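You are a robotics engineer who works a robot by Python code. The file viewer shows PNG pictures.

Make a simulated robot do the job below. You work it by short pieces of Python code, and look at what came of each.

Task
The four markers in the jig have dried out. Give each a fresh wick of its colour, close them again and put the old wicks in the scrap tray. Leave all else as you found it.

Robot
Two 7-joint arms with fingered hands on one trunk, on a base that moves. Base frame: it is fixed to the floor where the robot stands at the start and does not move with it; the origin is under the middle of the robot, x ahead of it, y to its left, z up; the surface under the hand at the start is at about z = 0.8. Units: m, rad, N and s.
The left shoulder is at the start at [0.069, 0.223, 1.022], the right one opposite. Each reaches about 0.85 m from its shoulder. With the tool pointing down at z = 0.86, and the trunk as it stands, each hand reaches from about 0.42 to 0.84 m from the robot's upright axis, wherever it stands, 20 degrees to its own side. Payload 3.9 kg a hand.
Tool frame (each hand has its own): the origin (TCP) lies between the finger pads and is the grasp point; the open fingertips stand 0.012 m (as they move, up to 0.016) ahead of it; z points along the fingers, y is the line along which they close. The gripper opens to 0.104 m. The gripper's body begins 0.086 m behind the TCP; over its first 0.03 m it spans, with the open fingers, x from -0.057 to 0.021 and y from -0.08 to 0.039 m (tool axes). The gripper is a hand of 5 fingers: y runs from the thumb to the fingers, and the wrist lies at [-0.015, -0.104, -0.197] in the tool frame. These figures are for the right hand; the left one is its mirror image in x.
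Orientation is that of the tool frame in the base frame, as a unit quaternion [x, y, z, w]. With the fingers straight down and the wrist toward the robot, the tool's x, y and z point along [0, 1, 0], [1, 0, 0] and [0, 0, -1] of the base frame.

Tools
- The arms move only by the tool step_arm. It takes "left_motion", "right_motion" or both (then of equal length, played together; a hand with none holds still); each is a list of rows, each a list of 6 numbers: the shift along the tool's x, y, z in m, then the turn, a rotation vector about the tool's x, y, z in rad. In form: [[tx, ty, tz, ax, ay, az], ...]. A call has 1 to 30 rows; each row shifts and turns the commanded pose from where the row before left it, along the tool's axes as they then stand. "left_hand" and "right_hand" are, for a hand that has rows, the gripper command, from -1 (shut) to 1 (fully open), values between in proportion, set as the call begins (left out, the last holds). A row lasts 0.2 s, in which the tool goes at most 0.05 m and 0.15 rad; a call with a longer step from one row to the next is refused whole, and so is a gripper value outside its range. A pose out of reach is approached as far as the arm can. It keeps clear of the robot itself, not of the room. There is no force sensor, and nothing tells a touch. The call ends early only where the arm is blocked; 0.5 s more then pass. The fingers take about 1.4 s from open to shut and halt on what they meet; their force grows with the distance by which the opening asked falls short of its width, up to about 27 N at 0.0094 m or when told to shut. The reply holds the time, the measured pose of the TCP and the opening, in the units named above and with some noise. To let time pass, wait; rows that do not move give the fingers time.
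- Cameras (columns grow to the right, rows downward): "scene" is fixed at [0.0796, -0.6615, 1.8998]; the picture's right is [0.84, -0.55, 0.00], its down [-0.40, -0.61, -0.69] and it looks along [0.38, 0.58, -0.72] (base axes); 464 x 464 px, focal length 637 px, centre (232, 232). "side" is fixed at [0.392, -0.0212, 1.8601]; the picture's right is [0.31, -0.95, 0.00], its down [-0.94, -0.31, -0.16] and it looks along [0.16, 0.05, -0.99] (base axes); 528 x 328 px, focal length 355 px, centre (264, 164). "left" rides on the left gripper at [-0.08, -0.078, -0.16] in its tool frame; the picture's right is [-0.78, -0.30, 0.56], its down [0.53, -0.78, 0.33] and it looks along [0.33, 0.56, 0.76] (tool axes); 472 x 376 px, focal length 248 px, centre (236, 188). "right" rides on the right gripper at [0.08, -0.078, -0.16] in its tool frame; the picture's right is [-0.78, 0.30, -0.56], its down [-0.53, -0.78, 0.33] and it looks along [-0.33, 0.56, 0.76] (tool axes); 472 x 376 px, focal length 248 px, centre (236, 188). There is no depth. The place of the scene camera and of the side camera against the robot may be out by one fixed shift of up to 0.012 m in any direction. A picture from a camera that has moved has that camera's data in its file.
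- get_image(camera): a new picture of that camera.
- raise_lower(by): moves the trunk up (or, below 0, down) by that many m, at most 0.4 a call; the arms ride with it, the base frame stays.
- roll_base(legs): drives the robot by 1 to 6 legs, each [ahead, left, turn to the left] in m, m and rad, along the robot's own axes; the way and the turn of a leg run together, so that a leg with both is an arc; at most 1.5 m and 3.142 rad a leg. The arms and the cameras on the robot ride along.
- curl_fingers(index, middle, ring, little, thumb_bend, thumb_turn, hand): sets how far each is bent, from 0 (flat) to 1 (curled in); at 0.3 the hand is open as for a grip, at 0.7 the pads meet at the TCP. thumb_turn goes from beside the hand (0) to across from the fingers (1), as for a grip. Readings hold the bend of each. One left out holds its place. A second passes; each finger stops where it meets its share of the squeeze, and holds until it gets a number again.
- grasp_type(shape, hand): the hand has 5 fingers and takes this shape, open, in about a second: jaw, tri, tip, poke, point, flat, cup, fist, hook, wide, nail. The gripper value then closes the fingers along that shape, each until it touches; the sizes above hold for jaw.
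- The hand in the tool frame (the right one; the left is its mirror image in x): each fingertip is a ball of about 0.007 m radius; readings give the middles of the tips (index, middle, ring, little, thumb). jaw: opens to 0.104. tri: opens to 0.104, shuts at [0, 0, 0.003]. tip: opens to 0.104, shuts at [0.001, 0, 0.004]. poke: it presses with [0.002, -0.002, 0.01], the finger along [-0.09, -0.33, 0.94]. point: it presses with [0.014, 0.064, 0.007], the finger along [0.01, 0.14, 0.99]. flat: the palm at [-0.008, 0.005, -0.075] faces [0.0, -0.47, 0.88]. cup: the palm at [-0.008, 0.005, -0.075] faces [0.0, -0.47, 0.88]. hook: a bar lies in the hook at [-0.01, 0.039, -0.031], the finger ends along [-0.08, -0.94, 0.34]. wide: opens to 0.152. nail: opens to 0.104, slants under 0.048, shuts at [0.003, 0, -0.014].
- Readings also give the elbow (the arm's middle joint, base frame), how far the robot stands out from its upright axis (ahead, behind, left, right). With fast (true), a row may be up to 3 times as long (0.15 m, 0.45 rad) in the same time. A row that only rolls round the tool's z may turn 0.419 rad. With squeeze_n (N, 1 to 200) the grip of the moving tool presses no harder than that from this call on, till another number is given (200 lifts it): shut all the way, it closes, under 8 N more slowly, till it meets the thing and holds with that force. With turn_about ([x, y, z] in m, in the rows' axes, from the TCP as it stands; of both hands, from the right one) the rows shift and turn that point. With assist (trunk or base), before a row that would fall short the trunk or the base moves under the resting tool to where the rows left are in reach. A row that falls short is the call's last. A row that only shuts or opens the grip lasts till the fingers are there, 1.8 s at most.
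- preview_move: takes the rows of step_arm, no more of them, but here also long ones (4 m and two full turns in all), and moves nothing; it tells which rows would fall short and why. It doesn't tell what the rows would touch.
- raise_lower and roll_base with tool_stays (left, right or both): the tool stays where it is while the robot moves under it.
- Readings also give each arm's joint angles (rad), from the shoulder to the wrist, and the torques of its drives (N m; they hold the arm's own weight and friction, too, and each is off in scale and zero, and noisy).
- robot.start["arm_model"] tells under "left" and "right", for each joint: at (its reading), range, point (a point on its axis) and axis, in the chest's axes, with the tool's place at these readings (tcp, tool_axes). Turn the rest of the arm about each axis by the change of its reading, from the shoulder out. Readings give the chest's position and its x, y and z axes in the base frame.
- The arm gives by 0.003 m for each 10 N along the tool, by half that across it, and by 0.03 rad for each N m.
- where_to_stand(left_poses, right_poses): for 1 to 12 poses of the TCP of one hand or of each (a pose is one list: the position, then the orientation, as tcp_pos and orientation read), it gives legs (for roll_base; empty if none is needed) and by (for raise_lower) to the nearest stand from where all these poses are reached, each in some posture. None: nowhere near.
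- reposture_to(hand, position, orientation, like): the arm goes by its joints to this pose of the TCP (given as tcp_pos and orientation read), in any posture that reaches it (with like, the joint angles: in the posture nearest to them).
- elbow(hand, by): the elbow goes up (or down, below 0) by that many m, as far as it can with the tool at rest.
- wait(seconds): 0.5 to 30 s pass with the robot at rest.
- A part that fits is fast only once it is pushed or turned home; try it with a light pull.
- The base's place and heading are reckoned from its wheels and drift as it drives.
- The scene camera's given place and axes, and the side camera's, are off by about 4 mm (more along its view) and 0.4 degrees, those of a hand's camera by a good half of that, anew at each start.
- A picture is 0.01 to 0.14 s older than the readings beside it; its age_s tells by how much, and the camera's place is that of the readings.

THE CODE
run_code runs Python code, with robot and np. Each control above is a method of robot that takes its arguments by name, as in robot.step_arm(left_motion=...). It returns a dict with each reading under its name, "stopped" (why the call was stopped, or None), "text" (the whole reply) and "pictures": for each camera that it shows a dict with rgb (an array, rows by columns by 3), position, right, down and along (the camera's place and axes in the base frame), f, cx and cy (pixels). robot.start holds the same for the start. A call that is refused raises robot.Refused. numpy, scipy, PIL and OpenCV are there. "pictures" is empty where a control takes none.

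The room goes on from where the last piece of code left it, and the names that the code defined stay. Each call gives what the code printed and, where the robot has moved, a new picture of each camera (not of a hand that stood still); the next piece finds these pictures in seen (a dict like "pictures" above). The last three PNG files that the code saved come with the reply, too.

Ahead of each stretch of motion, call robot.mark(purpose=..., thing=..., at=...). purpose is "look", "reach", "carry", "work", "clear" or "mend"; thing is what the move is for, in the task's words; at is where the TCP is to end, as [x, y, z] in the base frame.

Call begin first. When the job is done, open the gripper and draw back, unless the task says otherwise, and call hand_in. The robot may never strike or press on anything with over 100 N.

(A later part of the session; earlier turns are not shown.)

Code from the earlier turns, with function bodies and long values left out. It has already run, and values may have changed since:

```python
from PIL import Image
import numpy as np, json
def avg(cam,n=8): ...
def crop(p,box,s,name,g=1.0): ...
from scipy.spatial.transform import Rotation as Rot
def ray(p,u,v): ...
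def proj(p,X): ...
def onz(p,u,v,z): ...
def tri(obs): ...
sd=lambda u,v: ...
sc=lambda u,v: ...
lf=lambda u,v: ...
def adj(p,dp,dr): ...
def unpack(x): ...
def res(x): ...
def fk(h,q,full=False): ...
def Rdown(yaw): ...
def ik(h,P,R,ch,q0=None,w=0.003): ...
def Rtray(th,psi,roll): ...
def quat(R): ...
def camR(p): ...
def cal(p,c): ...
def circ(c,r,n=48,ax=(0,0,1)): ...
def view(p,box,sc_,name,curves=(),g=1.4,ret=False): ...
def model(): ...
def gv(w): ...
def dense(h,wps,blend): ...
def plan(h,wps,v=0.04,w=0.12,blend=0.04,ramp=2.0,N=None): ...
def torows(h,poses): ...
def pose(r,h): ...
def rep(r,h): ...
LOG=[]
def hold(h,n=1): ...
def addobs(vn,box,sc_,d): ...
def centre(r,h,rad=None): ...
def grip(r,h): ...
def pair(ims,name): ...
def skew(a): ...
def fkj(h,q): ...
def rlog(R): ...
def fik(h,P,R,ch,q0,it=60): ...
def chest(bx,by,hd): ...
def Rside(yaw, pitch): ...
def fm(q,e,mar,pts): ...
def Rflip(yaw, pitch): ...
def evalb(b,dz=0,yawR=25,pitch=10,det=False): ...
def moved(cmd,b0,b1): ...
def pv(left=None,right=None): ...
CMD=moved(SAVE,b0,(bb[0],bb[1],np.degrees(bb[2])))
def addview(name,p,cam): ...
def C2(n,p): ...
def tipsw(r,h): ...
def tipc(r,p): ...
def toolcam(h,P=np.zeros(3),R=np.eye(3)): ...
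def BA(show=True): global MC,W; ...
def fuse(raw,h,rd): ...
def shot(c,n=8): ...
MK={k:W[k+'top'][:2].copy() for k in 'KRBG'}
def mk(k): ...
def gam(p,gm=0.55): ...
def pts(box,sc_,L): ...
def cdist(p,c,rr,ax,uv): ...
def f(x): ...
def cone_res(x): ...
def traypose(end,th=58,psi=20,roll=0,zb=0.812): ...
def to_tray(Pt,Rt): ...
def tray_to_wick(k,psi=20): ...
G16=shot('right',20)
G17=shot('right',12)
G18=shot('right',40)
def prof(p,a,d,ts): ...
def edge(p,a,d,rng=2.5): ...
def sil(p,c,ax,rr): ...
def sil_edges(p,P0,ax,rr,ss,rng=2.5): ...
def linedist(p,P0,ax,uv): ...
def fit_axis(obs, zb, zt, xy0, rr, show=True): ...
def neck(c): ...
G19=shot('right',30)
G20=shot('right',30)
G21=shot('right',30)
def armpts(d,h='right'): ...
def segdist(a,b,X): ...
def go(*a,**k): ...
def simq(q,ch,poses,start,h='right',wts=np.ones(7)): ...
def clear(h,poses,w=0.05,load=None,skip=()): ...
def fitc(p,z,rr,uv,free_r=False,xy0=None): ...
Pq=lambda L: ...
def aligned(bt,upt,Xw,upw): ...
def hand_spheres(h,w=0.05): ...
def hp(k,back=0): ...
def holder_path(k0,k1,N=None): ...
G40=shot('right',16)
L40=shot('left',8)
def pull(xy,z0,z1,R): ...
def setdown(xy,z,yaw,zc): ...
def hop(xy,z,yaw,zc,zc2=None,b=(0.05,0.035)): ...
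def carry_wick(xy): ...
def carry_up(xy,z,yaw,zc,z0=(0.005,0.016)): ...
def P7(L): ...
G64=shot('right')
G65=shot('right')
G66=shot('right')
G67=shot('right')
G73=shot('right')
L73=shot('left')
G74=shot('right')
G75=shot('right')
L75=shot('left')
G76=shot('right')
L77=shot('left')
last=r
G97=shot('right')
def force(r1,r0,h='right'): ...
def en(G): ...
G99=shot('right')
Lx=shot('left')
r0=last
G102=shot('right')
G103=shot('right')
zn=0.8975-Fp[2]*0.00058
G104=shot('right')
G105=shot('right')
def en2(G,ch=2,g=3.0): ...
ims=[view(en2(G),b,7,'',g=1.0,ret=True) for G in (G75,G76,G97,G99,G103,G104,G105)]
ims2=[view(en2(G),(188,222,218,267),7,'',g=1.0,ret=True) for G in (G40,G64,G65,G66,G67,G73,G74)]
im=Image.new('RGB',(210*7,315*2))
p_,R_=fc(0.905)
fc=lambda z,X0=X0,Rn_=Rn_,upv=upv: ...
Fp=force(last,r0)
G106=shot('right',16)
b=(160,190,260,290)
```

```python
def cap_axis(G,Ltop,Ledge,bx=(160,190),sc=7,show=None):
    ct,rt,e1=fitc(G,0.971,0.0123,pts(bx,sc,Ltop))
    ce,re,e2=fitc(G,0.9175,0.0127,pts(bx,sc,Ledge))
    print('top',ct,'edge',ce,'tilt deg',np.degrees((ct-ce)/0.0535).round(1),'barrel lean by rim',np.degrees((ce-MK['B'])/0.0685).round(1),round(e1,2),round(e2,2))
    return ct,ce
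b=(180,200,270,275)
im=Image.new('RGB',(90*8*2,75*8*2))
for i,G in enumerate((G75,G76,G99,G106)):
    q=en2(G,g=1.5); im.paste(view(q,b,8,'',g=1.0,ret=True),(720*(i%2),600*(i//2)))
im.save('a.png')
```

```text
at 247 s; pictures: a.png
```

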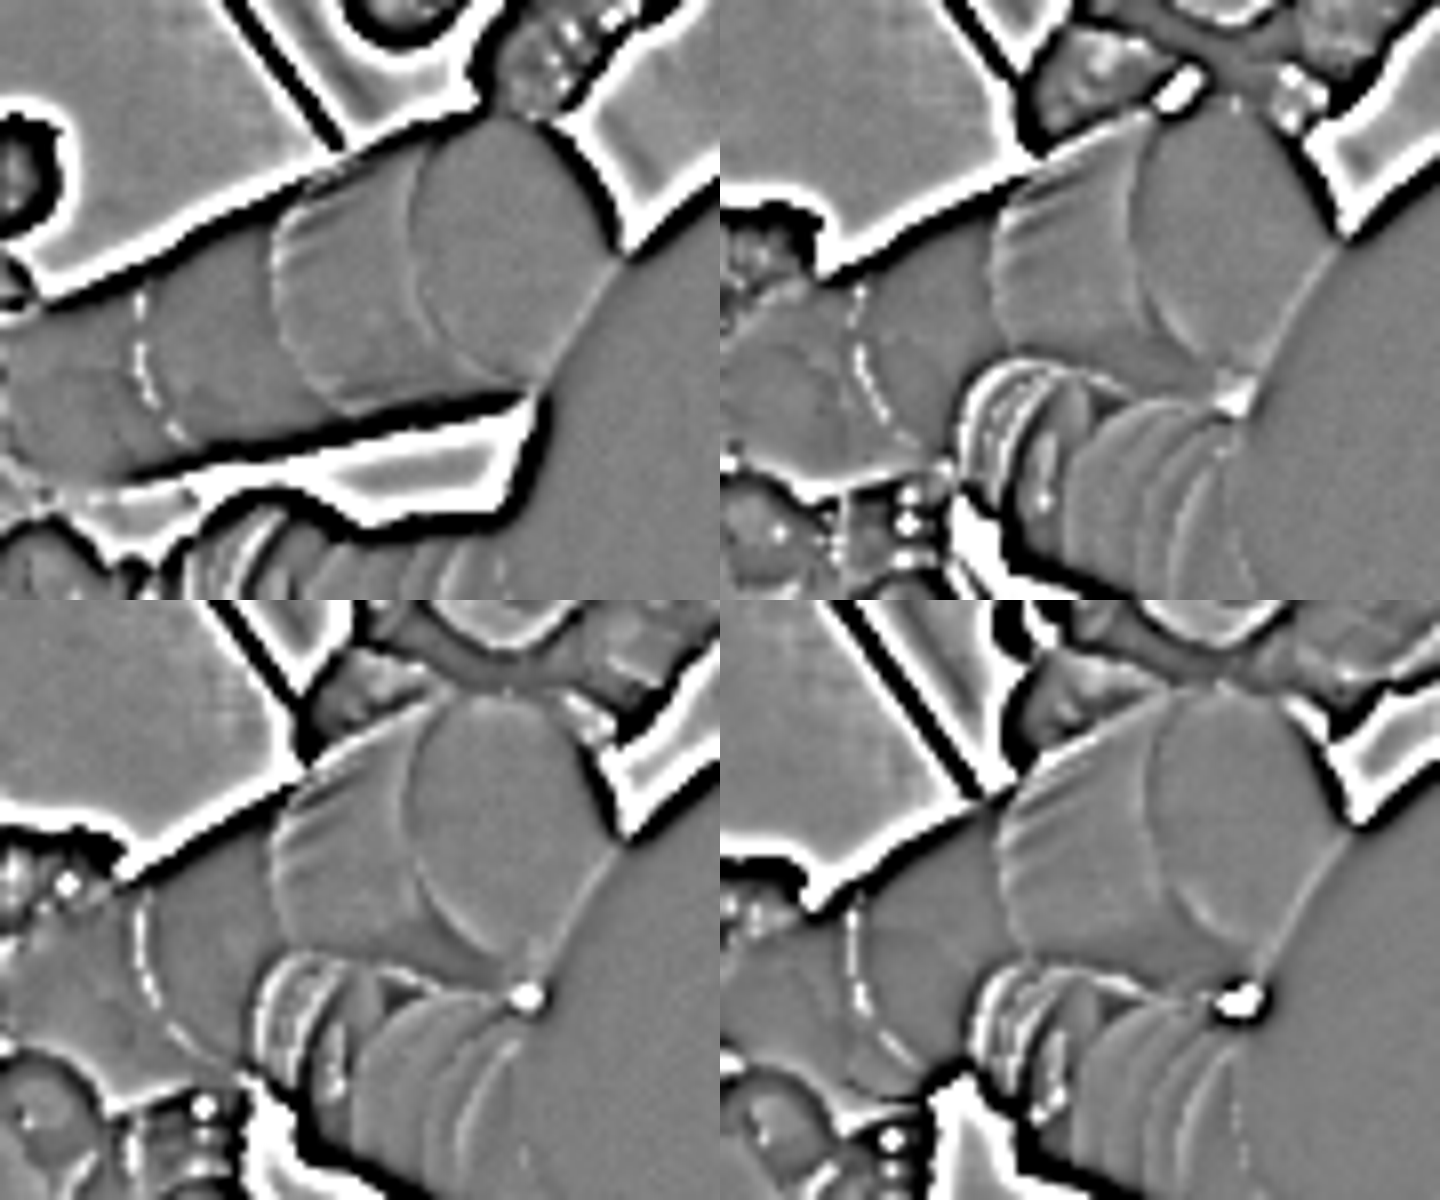

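```python
def off(L,i): return [(u-720*(i%2),v-600*(i//2)) for u,v in L]
dat=[(G75,[(410,250),(415,190),(435,140),(420,305),(450,350),(500,382)],[(140,300),(140,345),(147,385),(165,420),(190,442)]),
(G76,[(1130,240),(1137,170),(1158,125),(1143,300),(1170,342),(1205,370)],[(860,295),(857,340),(866,380),(885,415),(915,440)]),
(G99,[(407,820),(412,760),(432,712),(420,885),(452,925),(495,952)],[(142,900),(140,950),(152,995),(178,1035),(220,1062)]),
(G106,[(1149,800),(1155,745),(1177,697),(1162,865),(1192,908),(1240,942)],[(855,905),(853,955),(862,1000),(885,1035),(912,1062)])]
for i,(G,a,b) in enumerate(dat): cap_axis(G,off(a,i),off(b,i),bx=(180,200),sc=8)
```

```text
top [0.5057 0.0203] edge [0.5058 0.0206] tilt deg [-0.2 -0.3] barrel lean by rim [ 1.1 -0.5] 0.69 0.34
top [0.506 0.021] edge [0.506 0.021] tilt deg [ 0.  -0.1] barrel lean by rim [ 1.2 -0.1] 0.91 0.14
top [0.5012 0.0213] edge [0.5016 0.0204] tilt deg [-0.5  1. ] barrel lean by rim [-2.5 -0.7] 0.67 0.35
top [0.5008 0.024 ] edge [0.5024 0.0225] tilt deg [-1.7  1.6] barrel lean by rim [-1.8  1.1] 0.64 0.25
at 247 s; pictures: none, as the robot has not moved
```

```python
robot.mark(purpose='work',thing='blue cap with cone',at=[float(x) for x in fc(0.911)[0]])
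go(left=hold('left'),right=[fc(z) for z in (0.894,0.894,0.894,0.898,0.903)],lh=gv(0.038)); print('F',force(last,r0))
La=shot('left'); G107=shot('right')
go(right=[fc(z) for z in (0.907,0.911)]); print('F',force(last,r0))
Lb=shot('left'); G108=shot('right')
b=(190,195,280,275)
pair([view(gam(G),b,7,'',g=1.0,ret=True) for G in (La,Lb)],'a.png')
b=(160,190,260,290)
pair([view(gam(G107),b,7,'',g=1.0,ret=True),view(gam(G108),b,7,'',g=1.0,ret=True)],'b.png')
```

```text
left t 250.0 pos [0.5042 0.0195 0.8718] err mm [ 2.3 -1.2  0.9] rot mrad [-6.  4.  5.] w 0.0389 stop None
   tips [[-9.2, 26.4, 4.6], [7.3, 25.8, 3.8], [-0.5, -27.1, 3.5]] q [1.281, 0.307, -1.356, 1.904, 0.278, -0.492, -0.614] tau [13.44, -0.07, 6.32, 2.93, -0.27, 0.67, -0.08]
right t 250.0 pos [0.4988 0.0228 0.9554] err mm [-0.6  1.2  2.5] rot mrad [ 5. -3. -2.] w 0.0153 stop None
   tips [[10.7, 12.5, 4.0], [-8.7, 14.6, 4.0], [-1.8, -16.2, 1.5]] q [2.227, 0.958, -1.667, 2.128, -1.834, 1.237, -2.189] tau [9.51, -3.6, 6.23, -1.82, -0.05, -0.2, 0.14]
F [-1.5025 -0.314  -2.3557]
right t 250.8 pos [0.4971 0.0236 0.9599] err mm [-1.9  2.  -1. ] rot mrad [ 1. -1. -1.] w 0.0149 stop None
   tips [[9.1, 13.4, 3.9], [-8.7, 14.6, 4.0], [-0.5, -17.3, 3.4]] q [2.238, 0.955, -1.658, 2.119, -1.817, 1.25, -2.197] tau [11.28, -4.01, 7.38, -2.29, -0.61, -0.42, 0.08]
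F [-0.6106 -0.2774  1.0882]
at 251 s; pictures: scene, right, left, side, a.png, b.png
```

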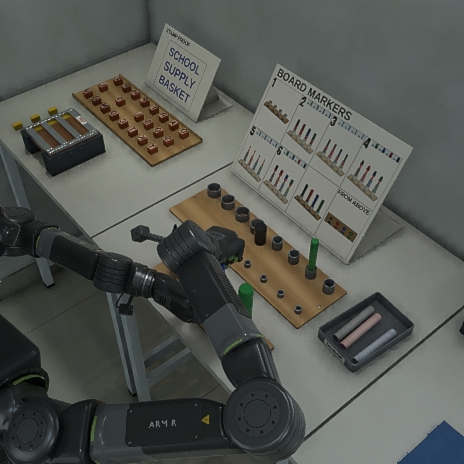

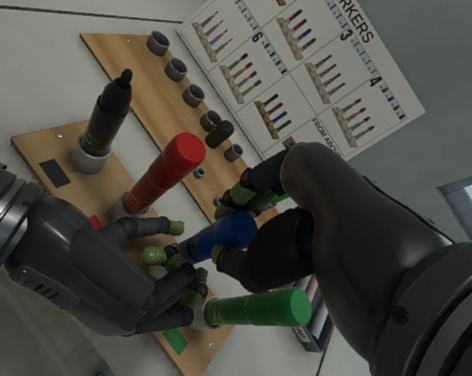

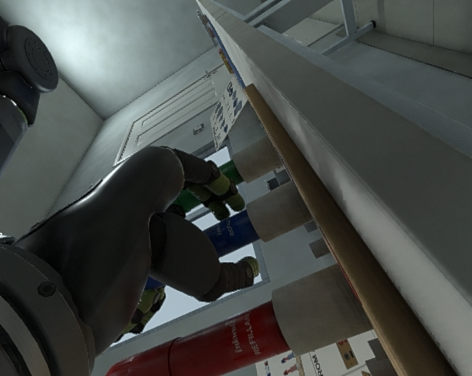

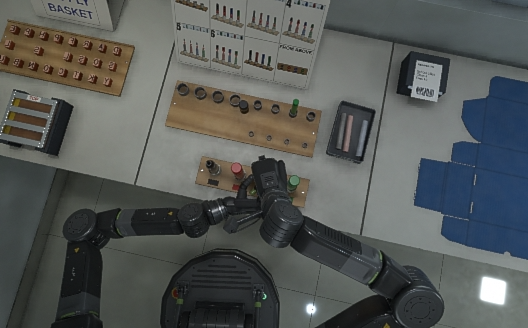

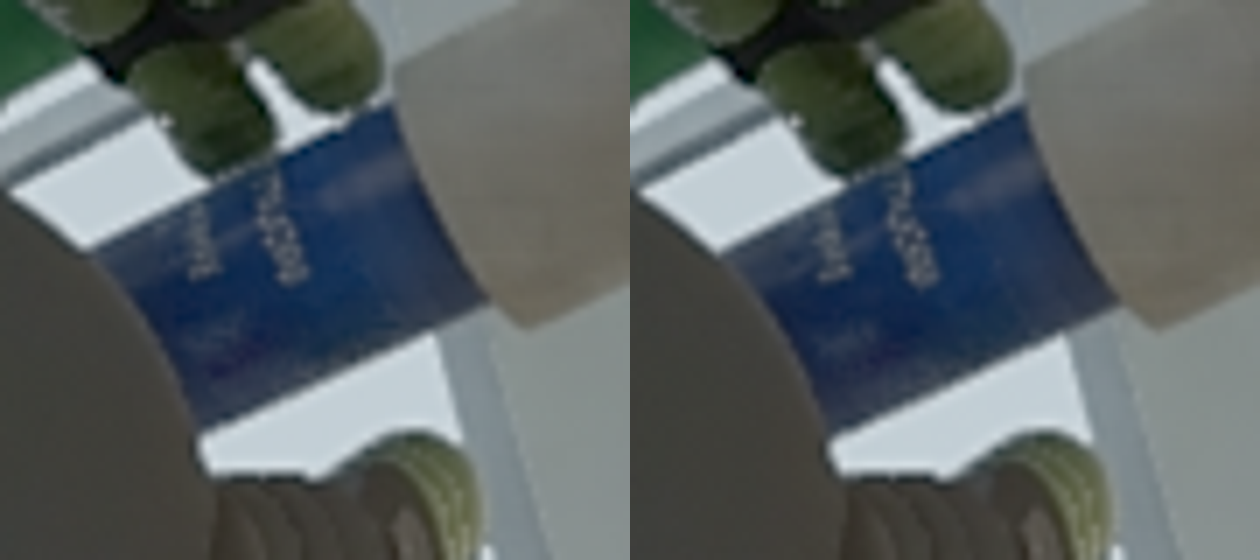

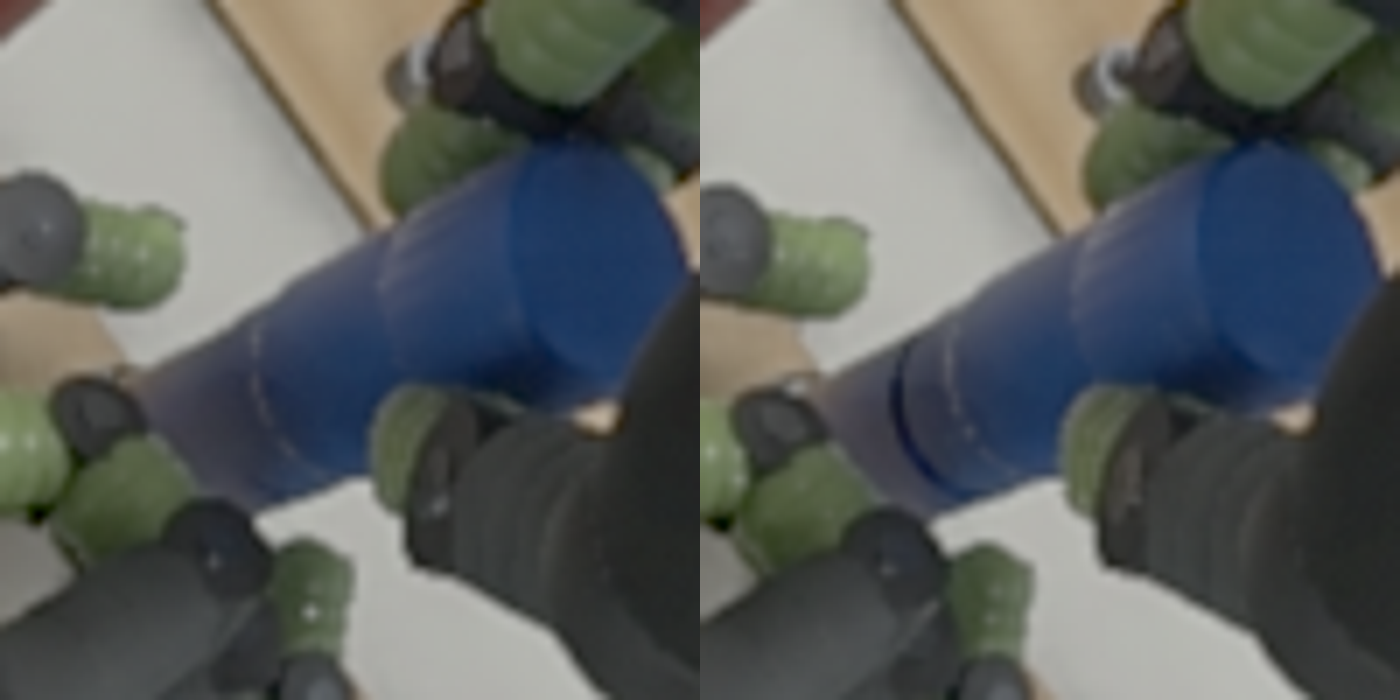

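```python
robot.mark(purpose='mend',thing='blue cap with cone',at=[float(x) for x in fc(0.905)[0]])
go(right=[fc(z) for z in (0.918,0.932,0.947,0.956)],rh=-1,sq=12); r0=last
G109=shot('right',12); Lc=shot('left'); S109=shot('scene')
view(gam(G109),(150,205,265,285),11,'a.png',g=1.0)
view(gam(Lc),(60,190,280,376),5,'b.png',g=1.0)
```

```text
right t 252.1 pos [0.4952 0.0237 1.0045] err mm [-1.5  2.2 -1.4] rot mrad [ 1. -1. -1.] w 0.0155 stop None
   tips [[9.1, 13.1, 3.9], [-8.7, 14.6, 4.0], [-1.3, -17.9, 3.1]] q [2.3, 0.927, -1.597, 2.053, -1.71, 1.318, -2.257] tau [10.87, -4.42, 8.05, -2.98, -0.49, -0.43, 0.11]
at 252 s; pictures: scene, right, side, a.png, b.png
```

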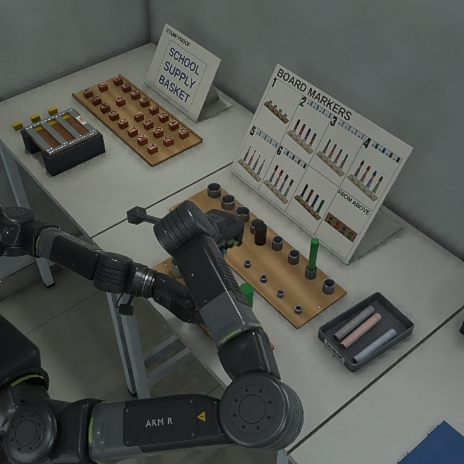

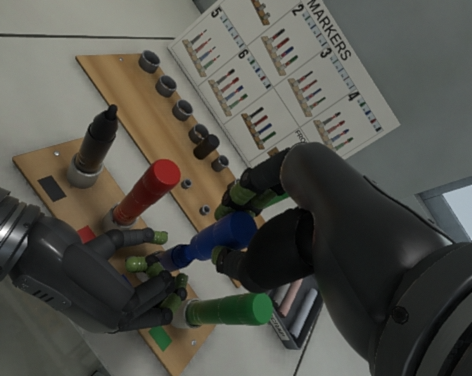

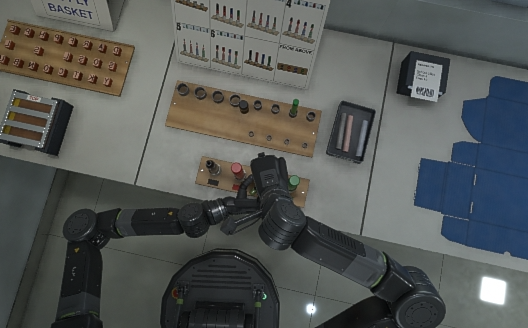

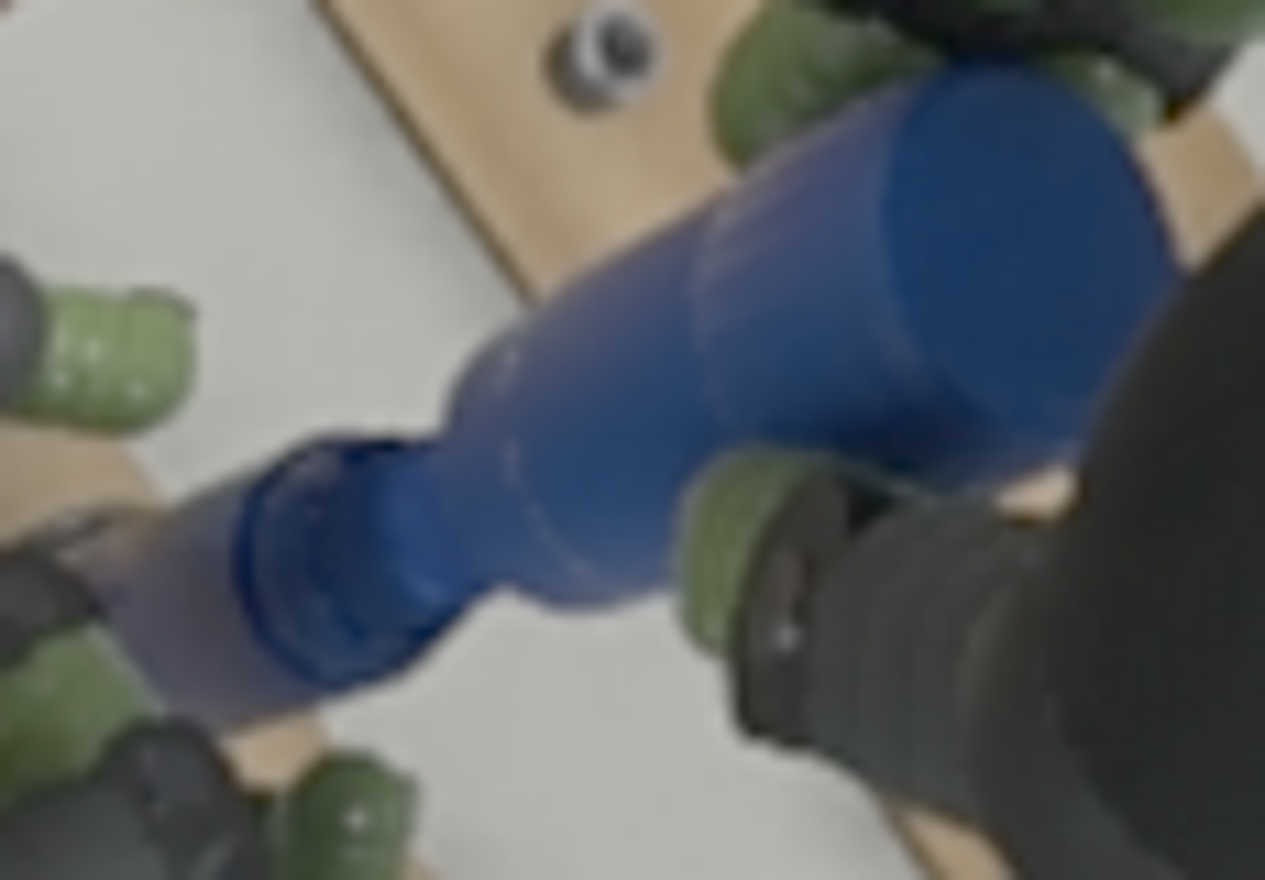

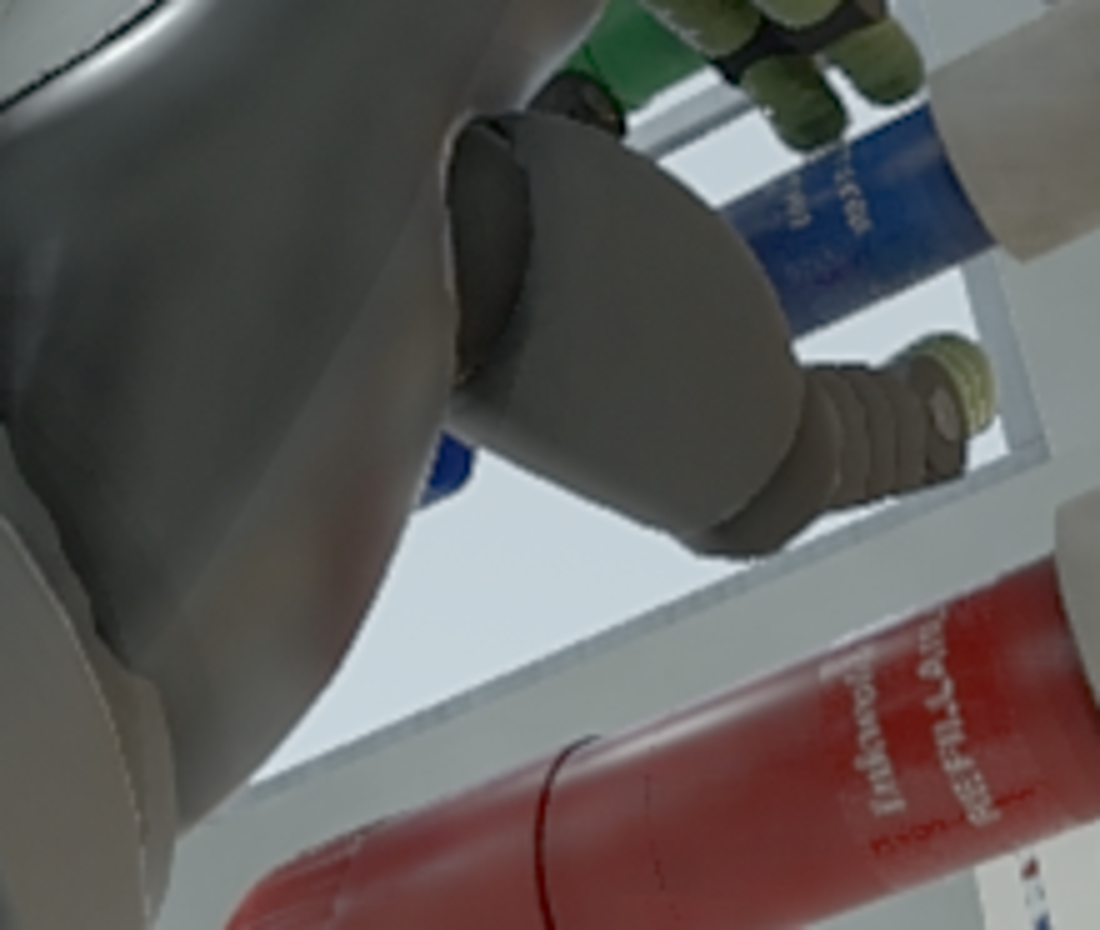

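```python
T=G109['tool']; bx=(150,205); zs=1.0045-0.905; zg=0.0505
sk,_,e1=fitc(T,zg,0.0127,pts(bx,11,[(440,450),(448,405),(475,355),(515,322),(446,500),(475,562),(520,595),(585,610)]))
ct,rt,e3=fitc(T,zg-0.066,0.0123,pts(bx,11,[(884,200),(895,130),(930,78),(985,58),(1050,72),(1120,135),(1165,230),(897,300),(935,375),(1010,428)]))
sh,_,e2=fitc(T,zs,0.0123,pts(bx,11,[(233,550),(243,500),(278,455),(335,432),(245,615),(285,672),(335,693),(385,680)]))
p,R=CMD['right']; print(sk,ct,sh,e1,e2,e3)
print('piece up (world)',R@np.r_[ct-sk,-0.066]/0.066,'skirt',p+R@np.r_[sk,zg])
print('shoulder cmd',p+R@np.r_[sh,zs],'world',onz(G109,*proj(T,np.r_[sh,zs]),0.905))
view(gam(T),(150,205,265,285),11,'a.png',g=1.0,curves=[circ([*sk,zg],0.0127),circ([*ct,zg-0.066],rt),circ([*sh,zs],0.0123),circ([*sh,zs-0.022],0.008),circ([*sh,zs-0.008],0.0105)])
```

```text
[-0.0023 -0.0014] [-0.0007  0.0027] [-0.0032 -0.0035] 0.24709741816493203 0.41071183520603066 0.8575396934202175
piece up (world) [-0.067   0.0453  0.9989] skirt [0.5021 0.0192 0.9557]
shoulder cmd [0.506  0.0177 0.9068] world [0.5055 0.02   0.905 ]
at 252 s; pictures: a.png
```

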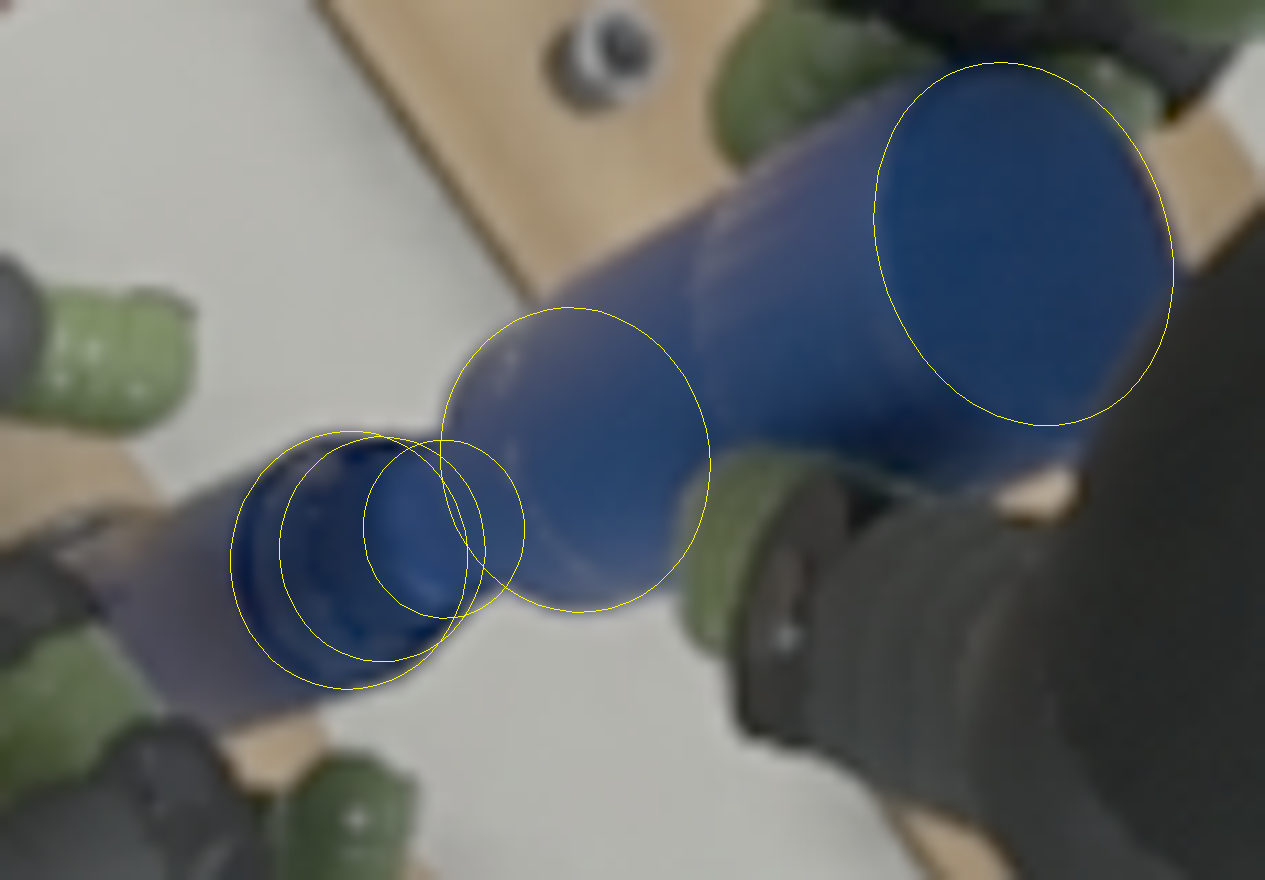

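```python
fc=aligned(np.r_[sk,zg],np.r_[ct-sk+[0,-0.0003],-0.066],np.array([0.5062,0.0186,0.9065]),(0,0,1))
print(np.degrees(Rot.from_matrix(fc(0.93)[1]@CMD['right'][1].T).as_rotvec()))
pr=[fc(z) for z in (0.950,0.939,0.930,0.922,0.917)]
c=clear('right',pr,w=0.03,skip=('mB',)); assert c>0.012
go(right=pr); r0=last
G110=shot('right',12)
view(gam(G110),(160,205,265,280),12,'a.png',g=1.0)
```

```text
[2.4506 4.053  0.    ]
right 5 rows; nearest: [('mG', 32, 'row', 4, 's', 59), ('mR', 41, 'row', 4, 's', 1), ('sockB', 107, 'row', 4, 's', 20), ('sockG', 117, 'row', 4, 's', 20)]
   forearm 168 mm from G (row 4), table 276 mm; end elbow [ 0.337 -0.344  1.106] margin 0.47 j4
right t 253.6 pos [0.504  0.0202 0.9669] err mm [-0.3  1.5 -0.6] rot mrad [ 4. -6. -2.] w 0.0154 stop None
   tips [[9.5, 13.2, 3.7], [-8.7, 14.6, 4.0], [-1.3, -17.9, 3.1]] q [2.232, 0.972, -1.639, 2.054, -1.721, 1.223, -2.26] tau [10.92, -3.29, 7.47, -1.82, -0.53, -0.5, 0.12]
at 254 s; pictures: scene, right, side, a.png
```

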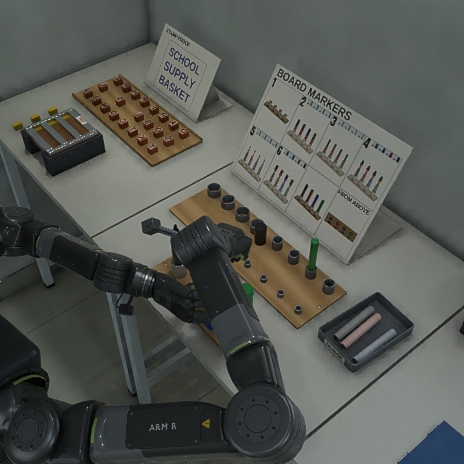

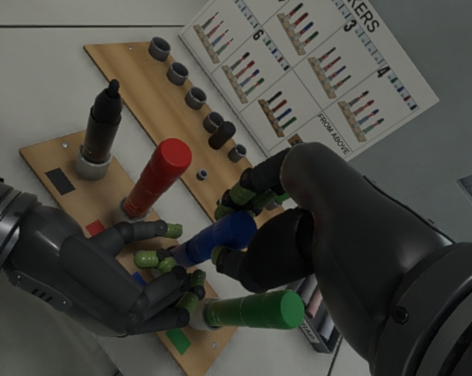

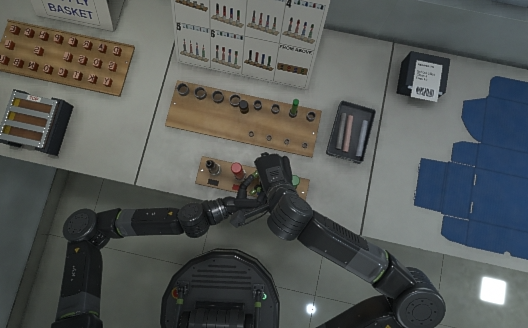

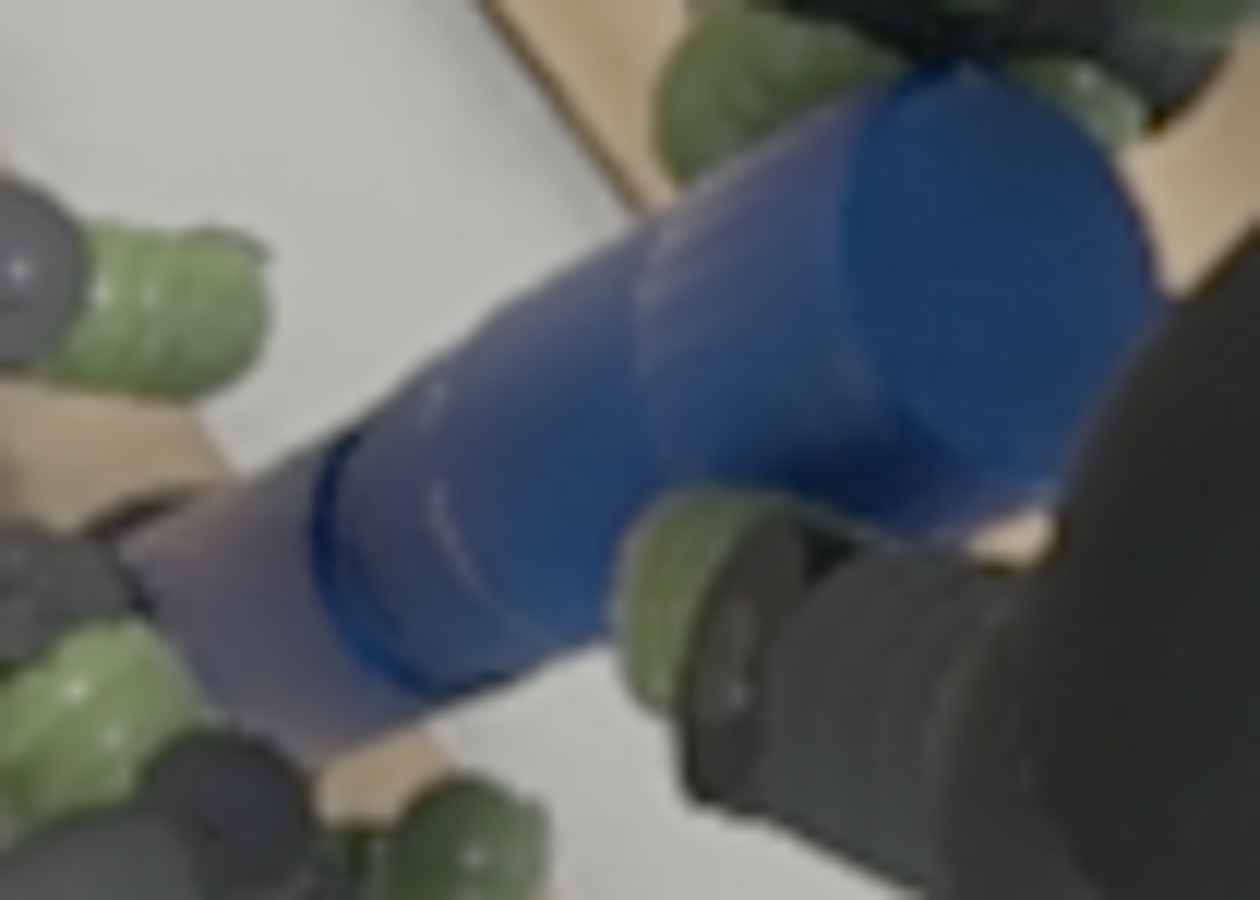

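```python
T=G110['tool']; zs=0.9669-0.905
sh,_,e2=fitc(T,zs,0.0123,pts((160,205),12,[(306,530),(315,478),(345,435),(318,595),(360,665),(420,700)]))
print(sh,sk,e2)
b=(178,228,218,272)
cv=[circ([*sk,zg],0.0127),circ([*sh,zs],0.0123),circ([*sh,zs-0.008],0.0105)]
pair([view(en2(T,g=2),b,16,'',g=1.0,ret=True),view(en(T),b,16,'',g=1.0,ret=True,curves=cv)],'a.png')
```

```text
[-0.0032 -0.0028] [-0.0023 -0.0014] 0.262424620651706
at 254 s; pictures: a.png
```

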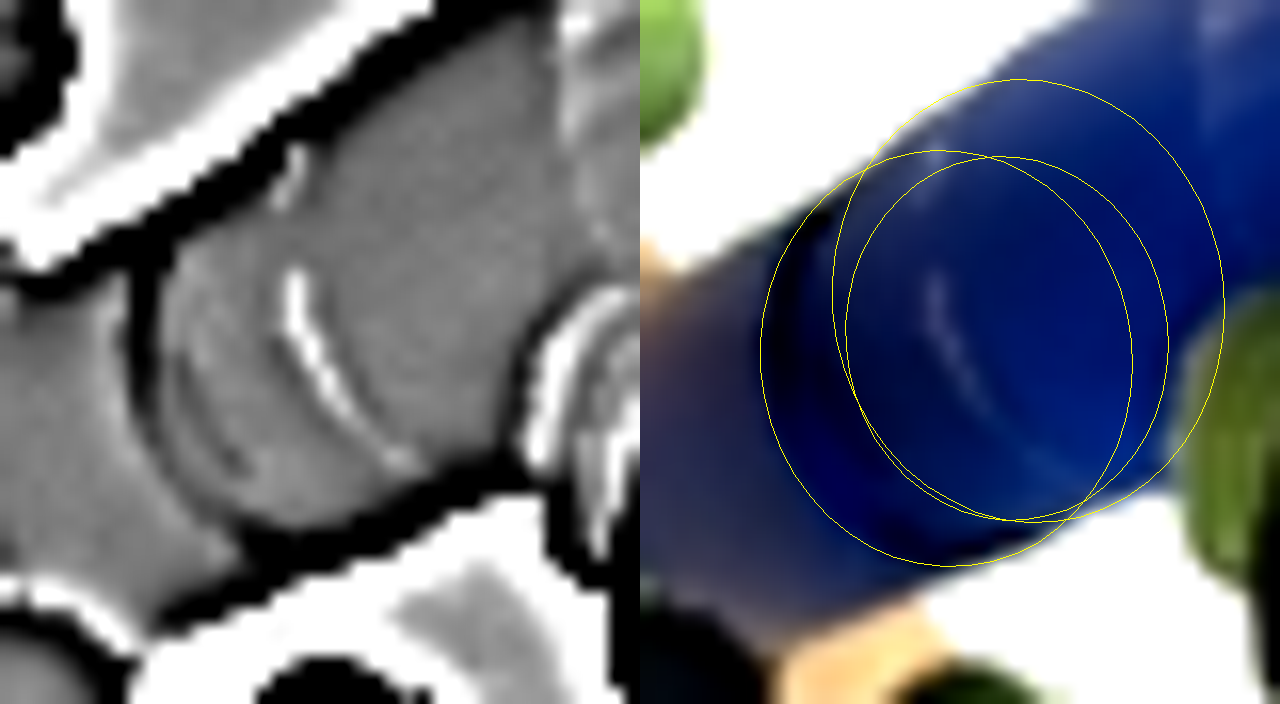

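```python
f0=fc; fc=lambda z,f0=f0:(f0(z)[0]+[-0.0003,-0.0008,0],f0(z)[1])
robot.mark(purpose='work',thing='blue cap with cone',at=[float(x) for x in fc(0.905)[0]])
go(right=[fc(z) for z in (0.916,0.912,0.908,0.904,0.900,0.897,0.8955)],rh=-1,sq=16); print('F',force(last,r0))
G111=shot('right',12); La=shot('left')
b=(182,225,212,270)
pair([view(en2(G),b,9,'',g=1.0,ret=True) for G in (G76,G99,G106,G111)],'a.png')
view(gam(G111),(160,190,260,290),7,'b.png',g=1.0)
```

```text
right t 255.3 pos [0.5027 0.0203 0.9514] err mm [-1.3  2.4  5.4] rot mrad [  5. -13.   1.] w 0.0158 stop None
   tips [[8.7, 11.5, 4.1], [-8.7, 14.6, 4.0], [-1.7, -16.6, 2.2]] q [2.199, 0.981, -1.649, 2.073, -1.766, 1.199, -2.244] tau [4.84, -3.41, 2.4, -0.47, 0.68, 0.76, -0.05]
F [ -0.896   -0.6067 -13.1931]
at 255 s; pictures: scene, right, side, a.png, b.png
```

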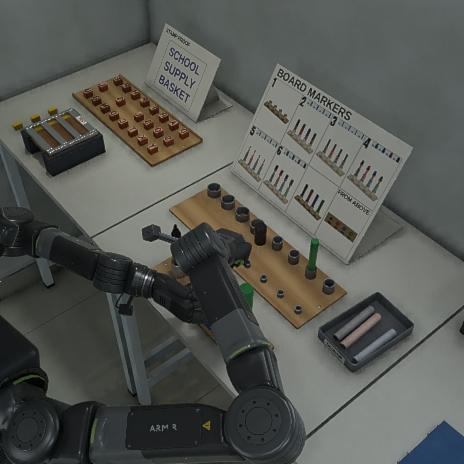

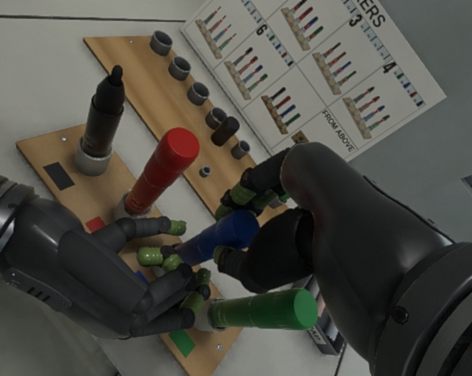

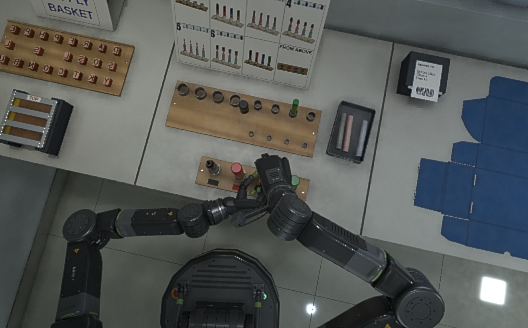

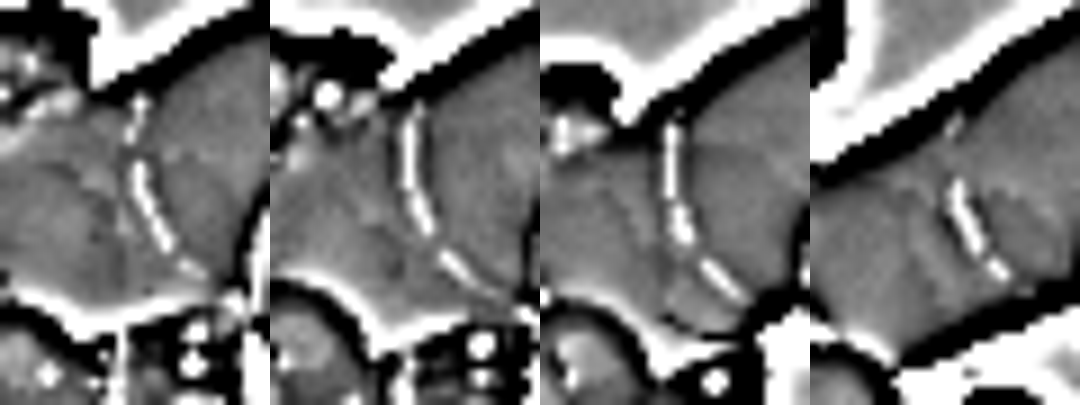

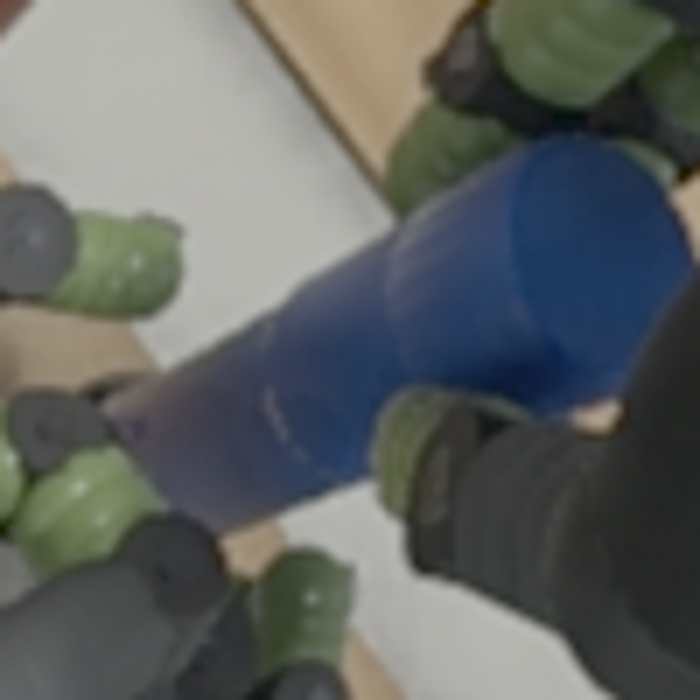

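```python
go(right=[fc(z) for z in (0.900,0.905,0.9095)]); print('F',force(last,r0))
Lb=shot('left'); G112=shot('right')
b=(190,195,280,275)
pair([view(gam(G),b,7,'',g=1.0,ret=True) for G in (La,Lb)],'a.png')
b=(160,190,260,290)
pair([view(gam(G111),b,7,'',g=1.0,ret=True),view(gam(G112),b,7,'',g=1.0,ret=True)],'b.png')
```

```text
right t 256.3 pos [0.5031 0.0193 0.9591] err mm [-0.9  1.4 -0.9] rot mrad [-1. -3. -2.] w 0.0148 stop None
   tips [[8.8, 13.9, 3.9], [-8.7, 14.6, 4.0], [-2.7, -17.0, 3.1]] q [2.211, 0.977, -1.637, 2.066, -1.738, 1.223, -2.253] tau [11.32, -3.86, 7.95, -2.25, -0.57, -0.41, 0.09]
F [-0.1771 -0.6011  0.9394]
at 256 s; pictures: scene, right, side, a.png, b.png
```

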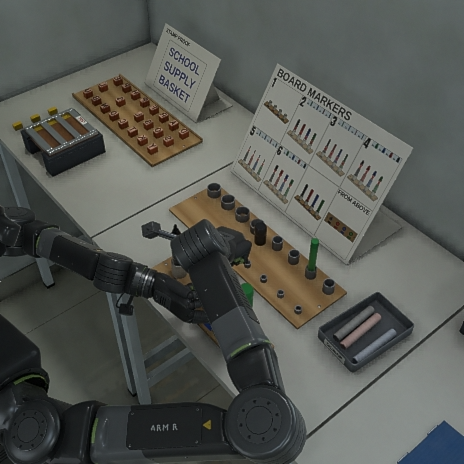

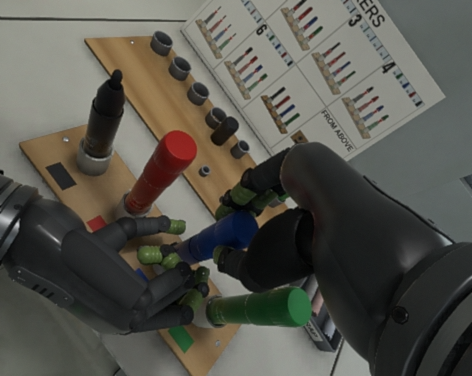

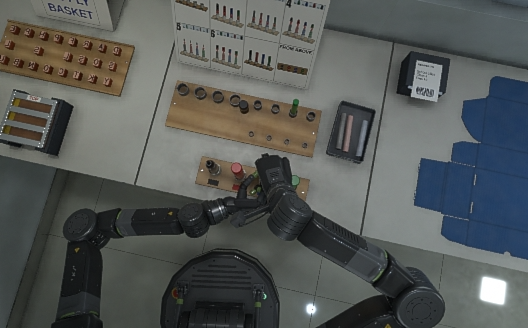

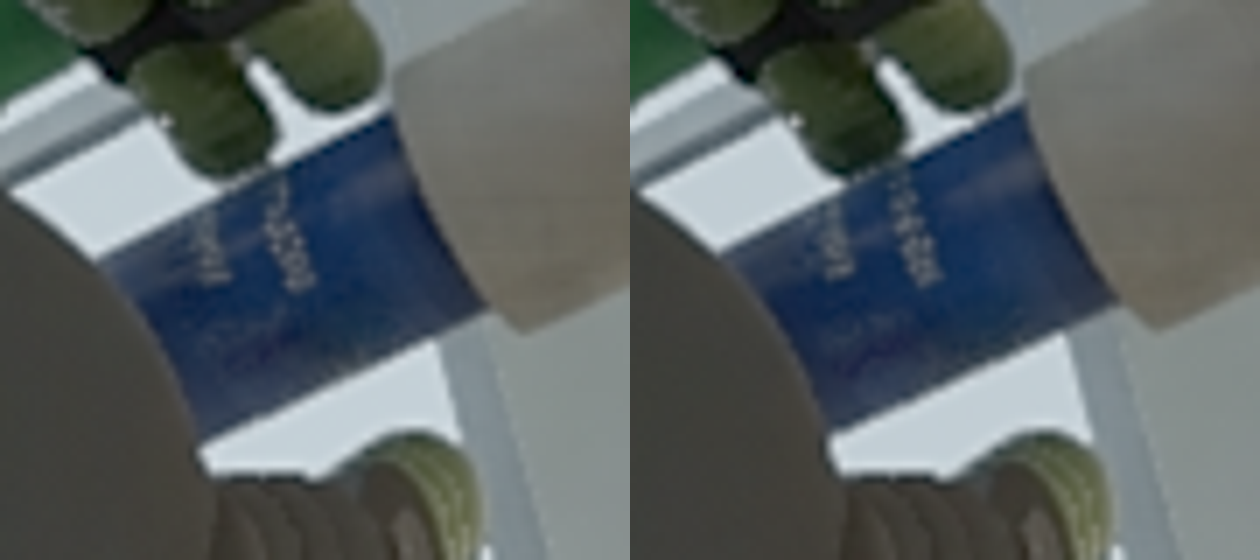

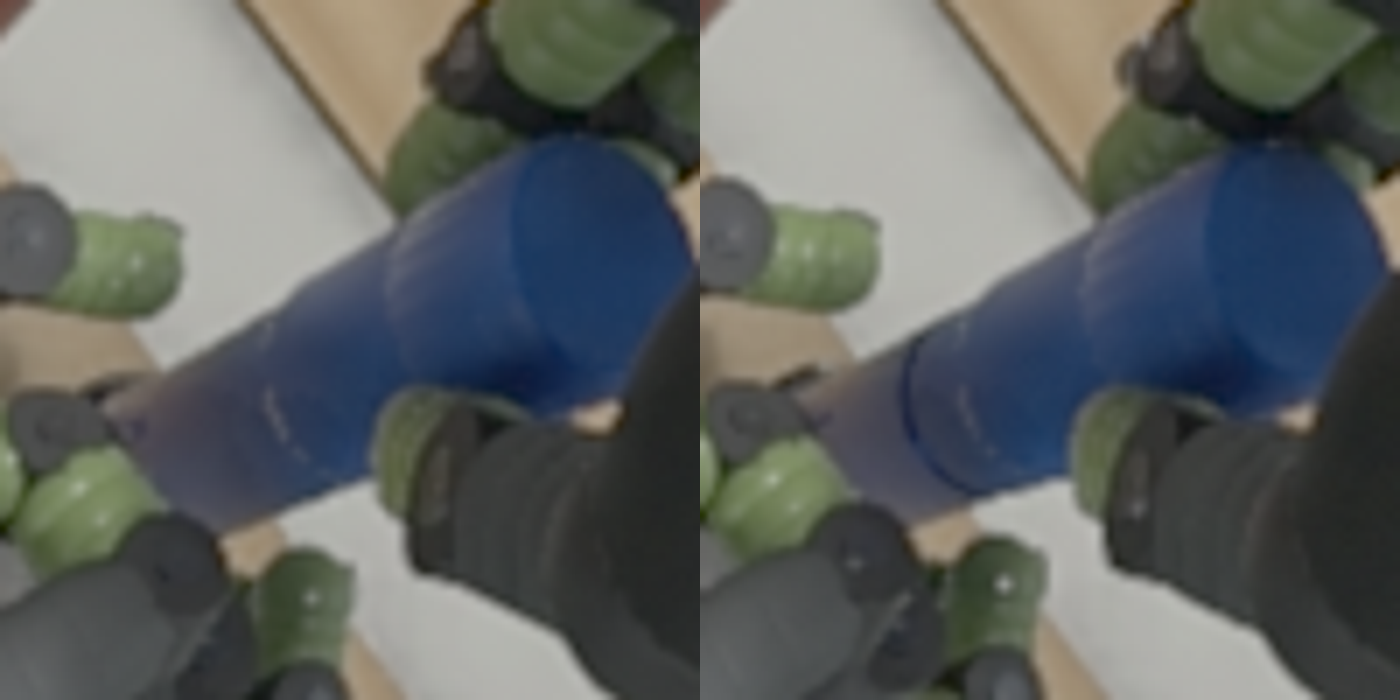

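```python
for w_ in (0.046,0.021):
    P,r=hand_spheres('right',w_)
    dr=np.hypot(P[:,0],P[:,1]+0.001)-0.0137; dz=np.maximum(np.maximum(-0.056-P[:,2],P[:,2]+0.002),0)
    d=np.where(dz>0,np.hypot(np.maximum(dr,0),dz),dr)-r
    for i in np.argsort(d)[:8]: print(w_,i,np.round(P[i]*1e3),round(r[i]*1e3),round(d[i]*1e3,1))
print(np.round(np.array(last['right_fingertips'])*1e3,1))
for yw in (32,40,48,56):
    pr=[(np.r_[MK['B'],z],Rdown(yw)) for z in (0.95,0.93,0.916,0.906)]
    print(yw); clear('right',pr,w=0.046,skip=('mB',))
```

```text
0.046 43 [-25.  -2. -34.] 10 1.8
0.046 48 [-25.  -7. -54.] 10 2.4
0.046 42 [-25.   5. -33.] 10 2.5
0.046 47 [-25.  -7. -48.] 10 2.5
0.046 46 [-25.  -8. -41.] 10 2.6
0.046 44 [-25.  -8. -35.] 10 2.8
0.046 45 [-25.  -8. -35.] 10 2.8
0.046 49 [-25.  -6. -60.] 10 3.0
0.021 20 [  0. -18.   3.] 8 -1.8
0.021 21 [  0. -22.  -3.] 8 -1.4
0.021 0 [ 8. 18.  3.] 8 0.7
0.021 10 [-9. 18.  3.] 8 1.0
0.021 43 [-25.  -2. -34.] 10 1.8
0.021 22 [  0. -26. -10.] 9 1.9
0.021 48 [-25.  -7. -54.] 10 2.4
0.021 47 [-25.  -7. -48.] 10 2.5
[[  8.8  13.9   3.9]
 [ -8.7  14.6   4. ]
 [-25.9  -3.1 -67. ]
 [-37.1  -4.7 -71. ]
 [ -2.7 -17.    3.1]]
32
right 4 rows; nearest: [('mG', 14, 'row', 2, 's', 59), ('mR', 34, 'row', 3, 's', 7), ('sockB', 48, 'row', 3, 's', 20), ('sockR', 61, 'row', 3, 's', 0)]
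   forearm 119 mm from G (row 3), table 253 mm; end elbow [ 0.347 -0.338  1.09 ] margin 0.44 j4
40
right 4 rows; nearest: [('mG', 16, 'row', 2, 's', 59), ('mR', 30, 'row', 3, 's', 7), ('sockB', 48, 'row', 3, 's', 20), ('sockR', 59, 'row', 3, 's', 0)]
   forearm 113 mm from G (row 3), table 250 mm; end elbow [ 0.343 -0.344  1.085] margin 0.46 j4
48
right 4 rows; nearest: [('mG', 20, 'row', 2, 's', 59), ('mR', 25, 'row', 1, 's', 4), ('sockB', 48, 'row', 3, 's', 20), ('sockR', 57, 'row', 3, 's', 0)]
   forearm 108 mm from G (row 3), table 246 mm; end elbow [ 0.341 -0.348  1.079] margin 0.35 j7
56
right 4 rows; nearest: [('mG', 19, 'row', 3, 's', 31), ('mR', 19, 'row', 1, 's', 4), ('sockB', 48, 'row', 3, 's', 20), ('sockR', 55, 'row', 3, 's', 0)]
   forearm 103 mm from G (row 3), table 242 mm; end elbow [ 0.341 -0.35   1.075] margin 0.15 j7
at 256 s; pictures: none, as the robot has not moved
```

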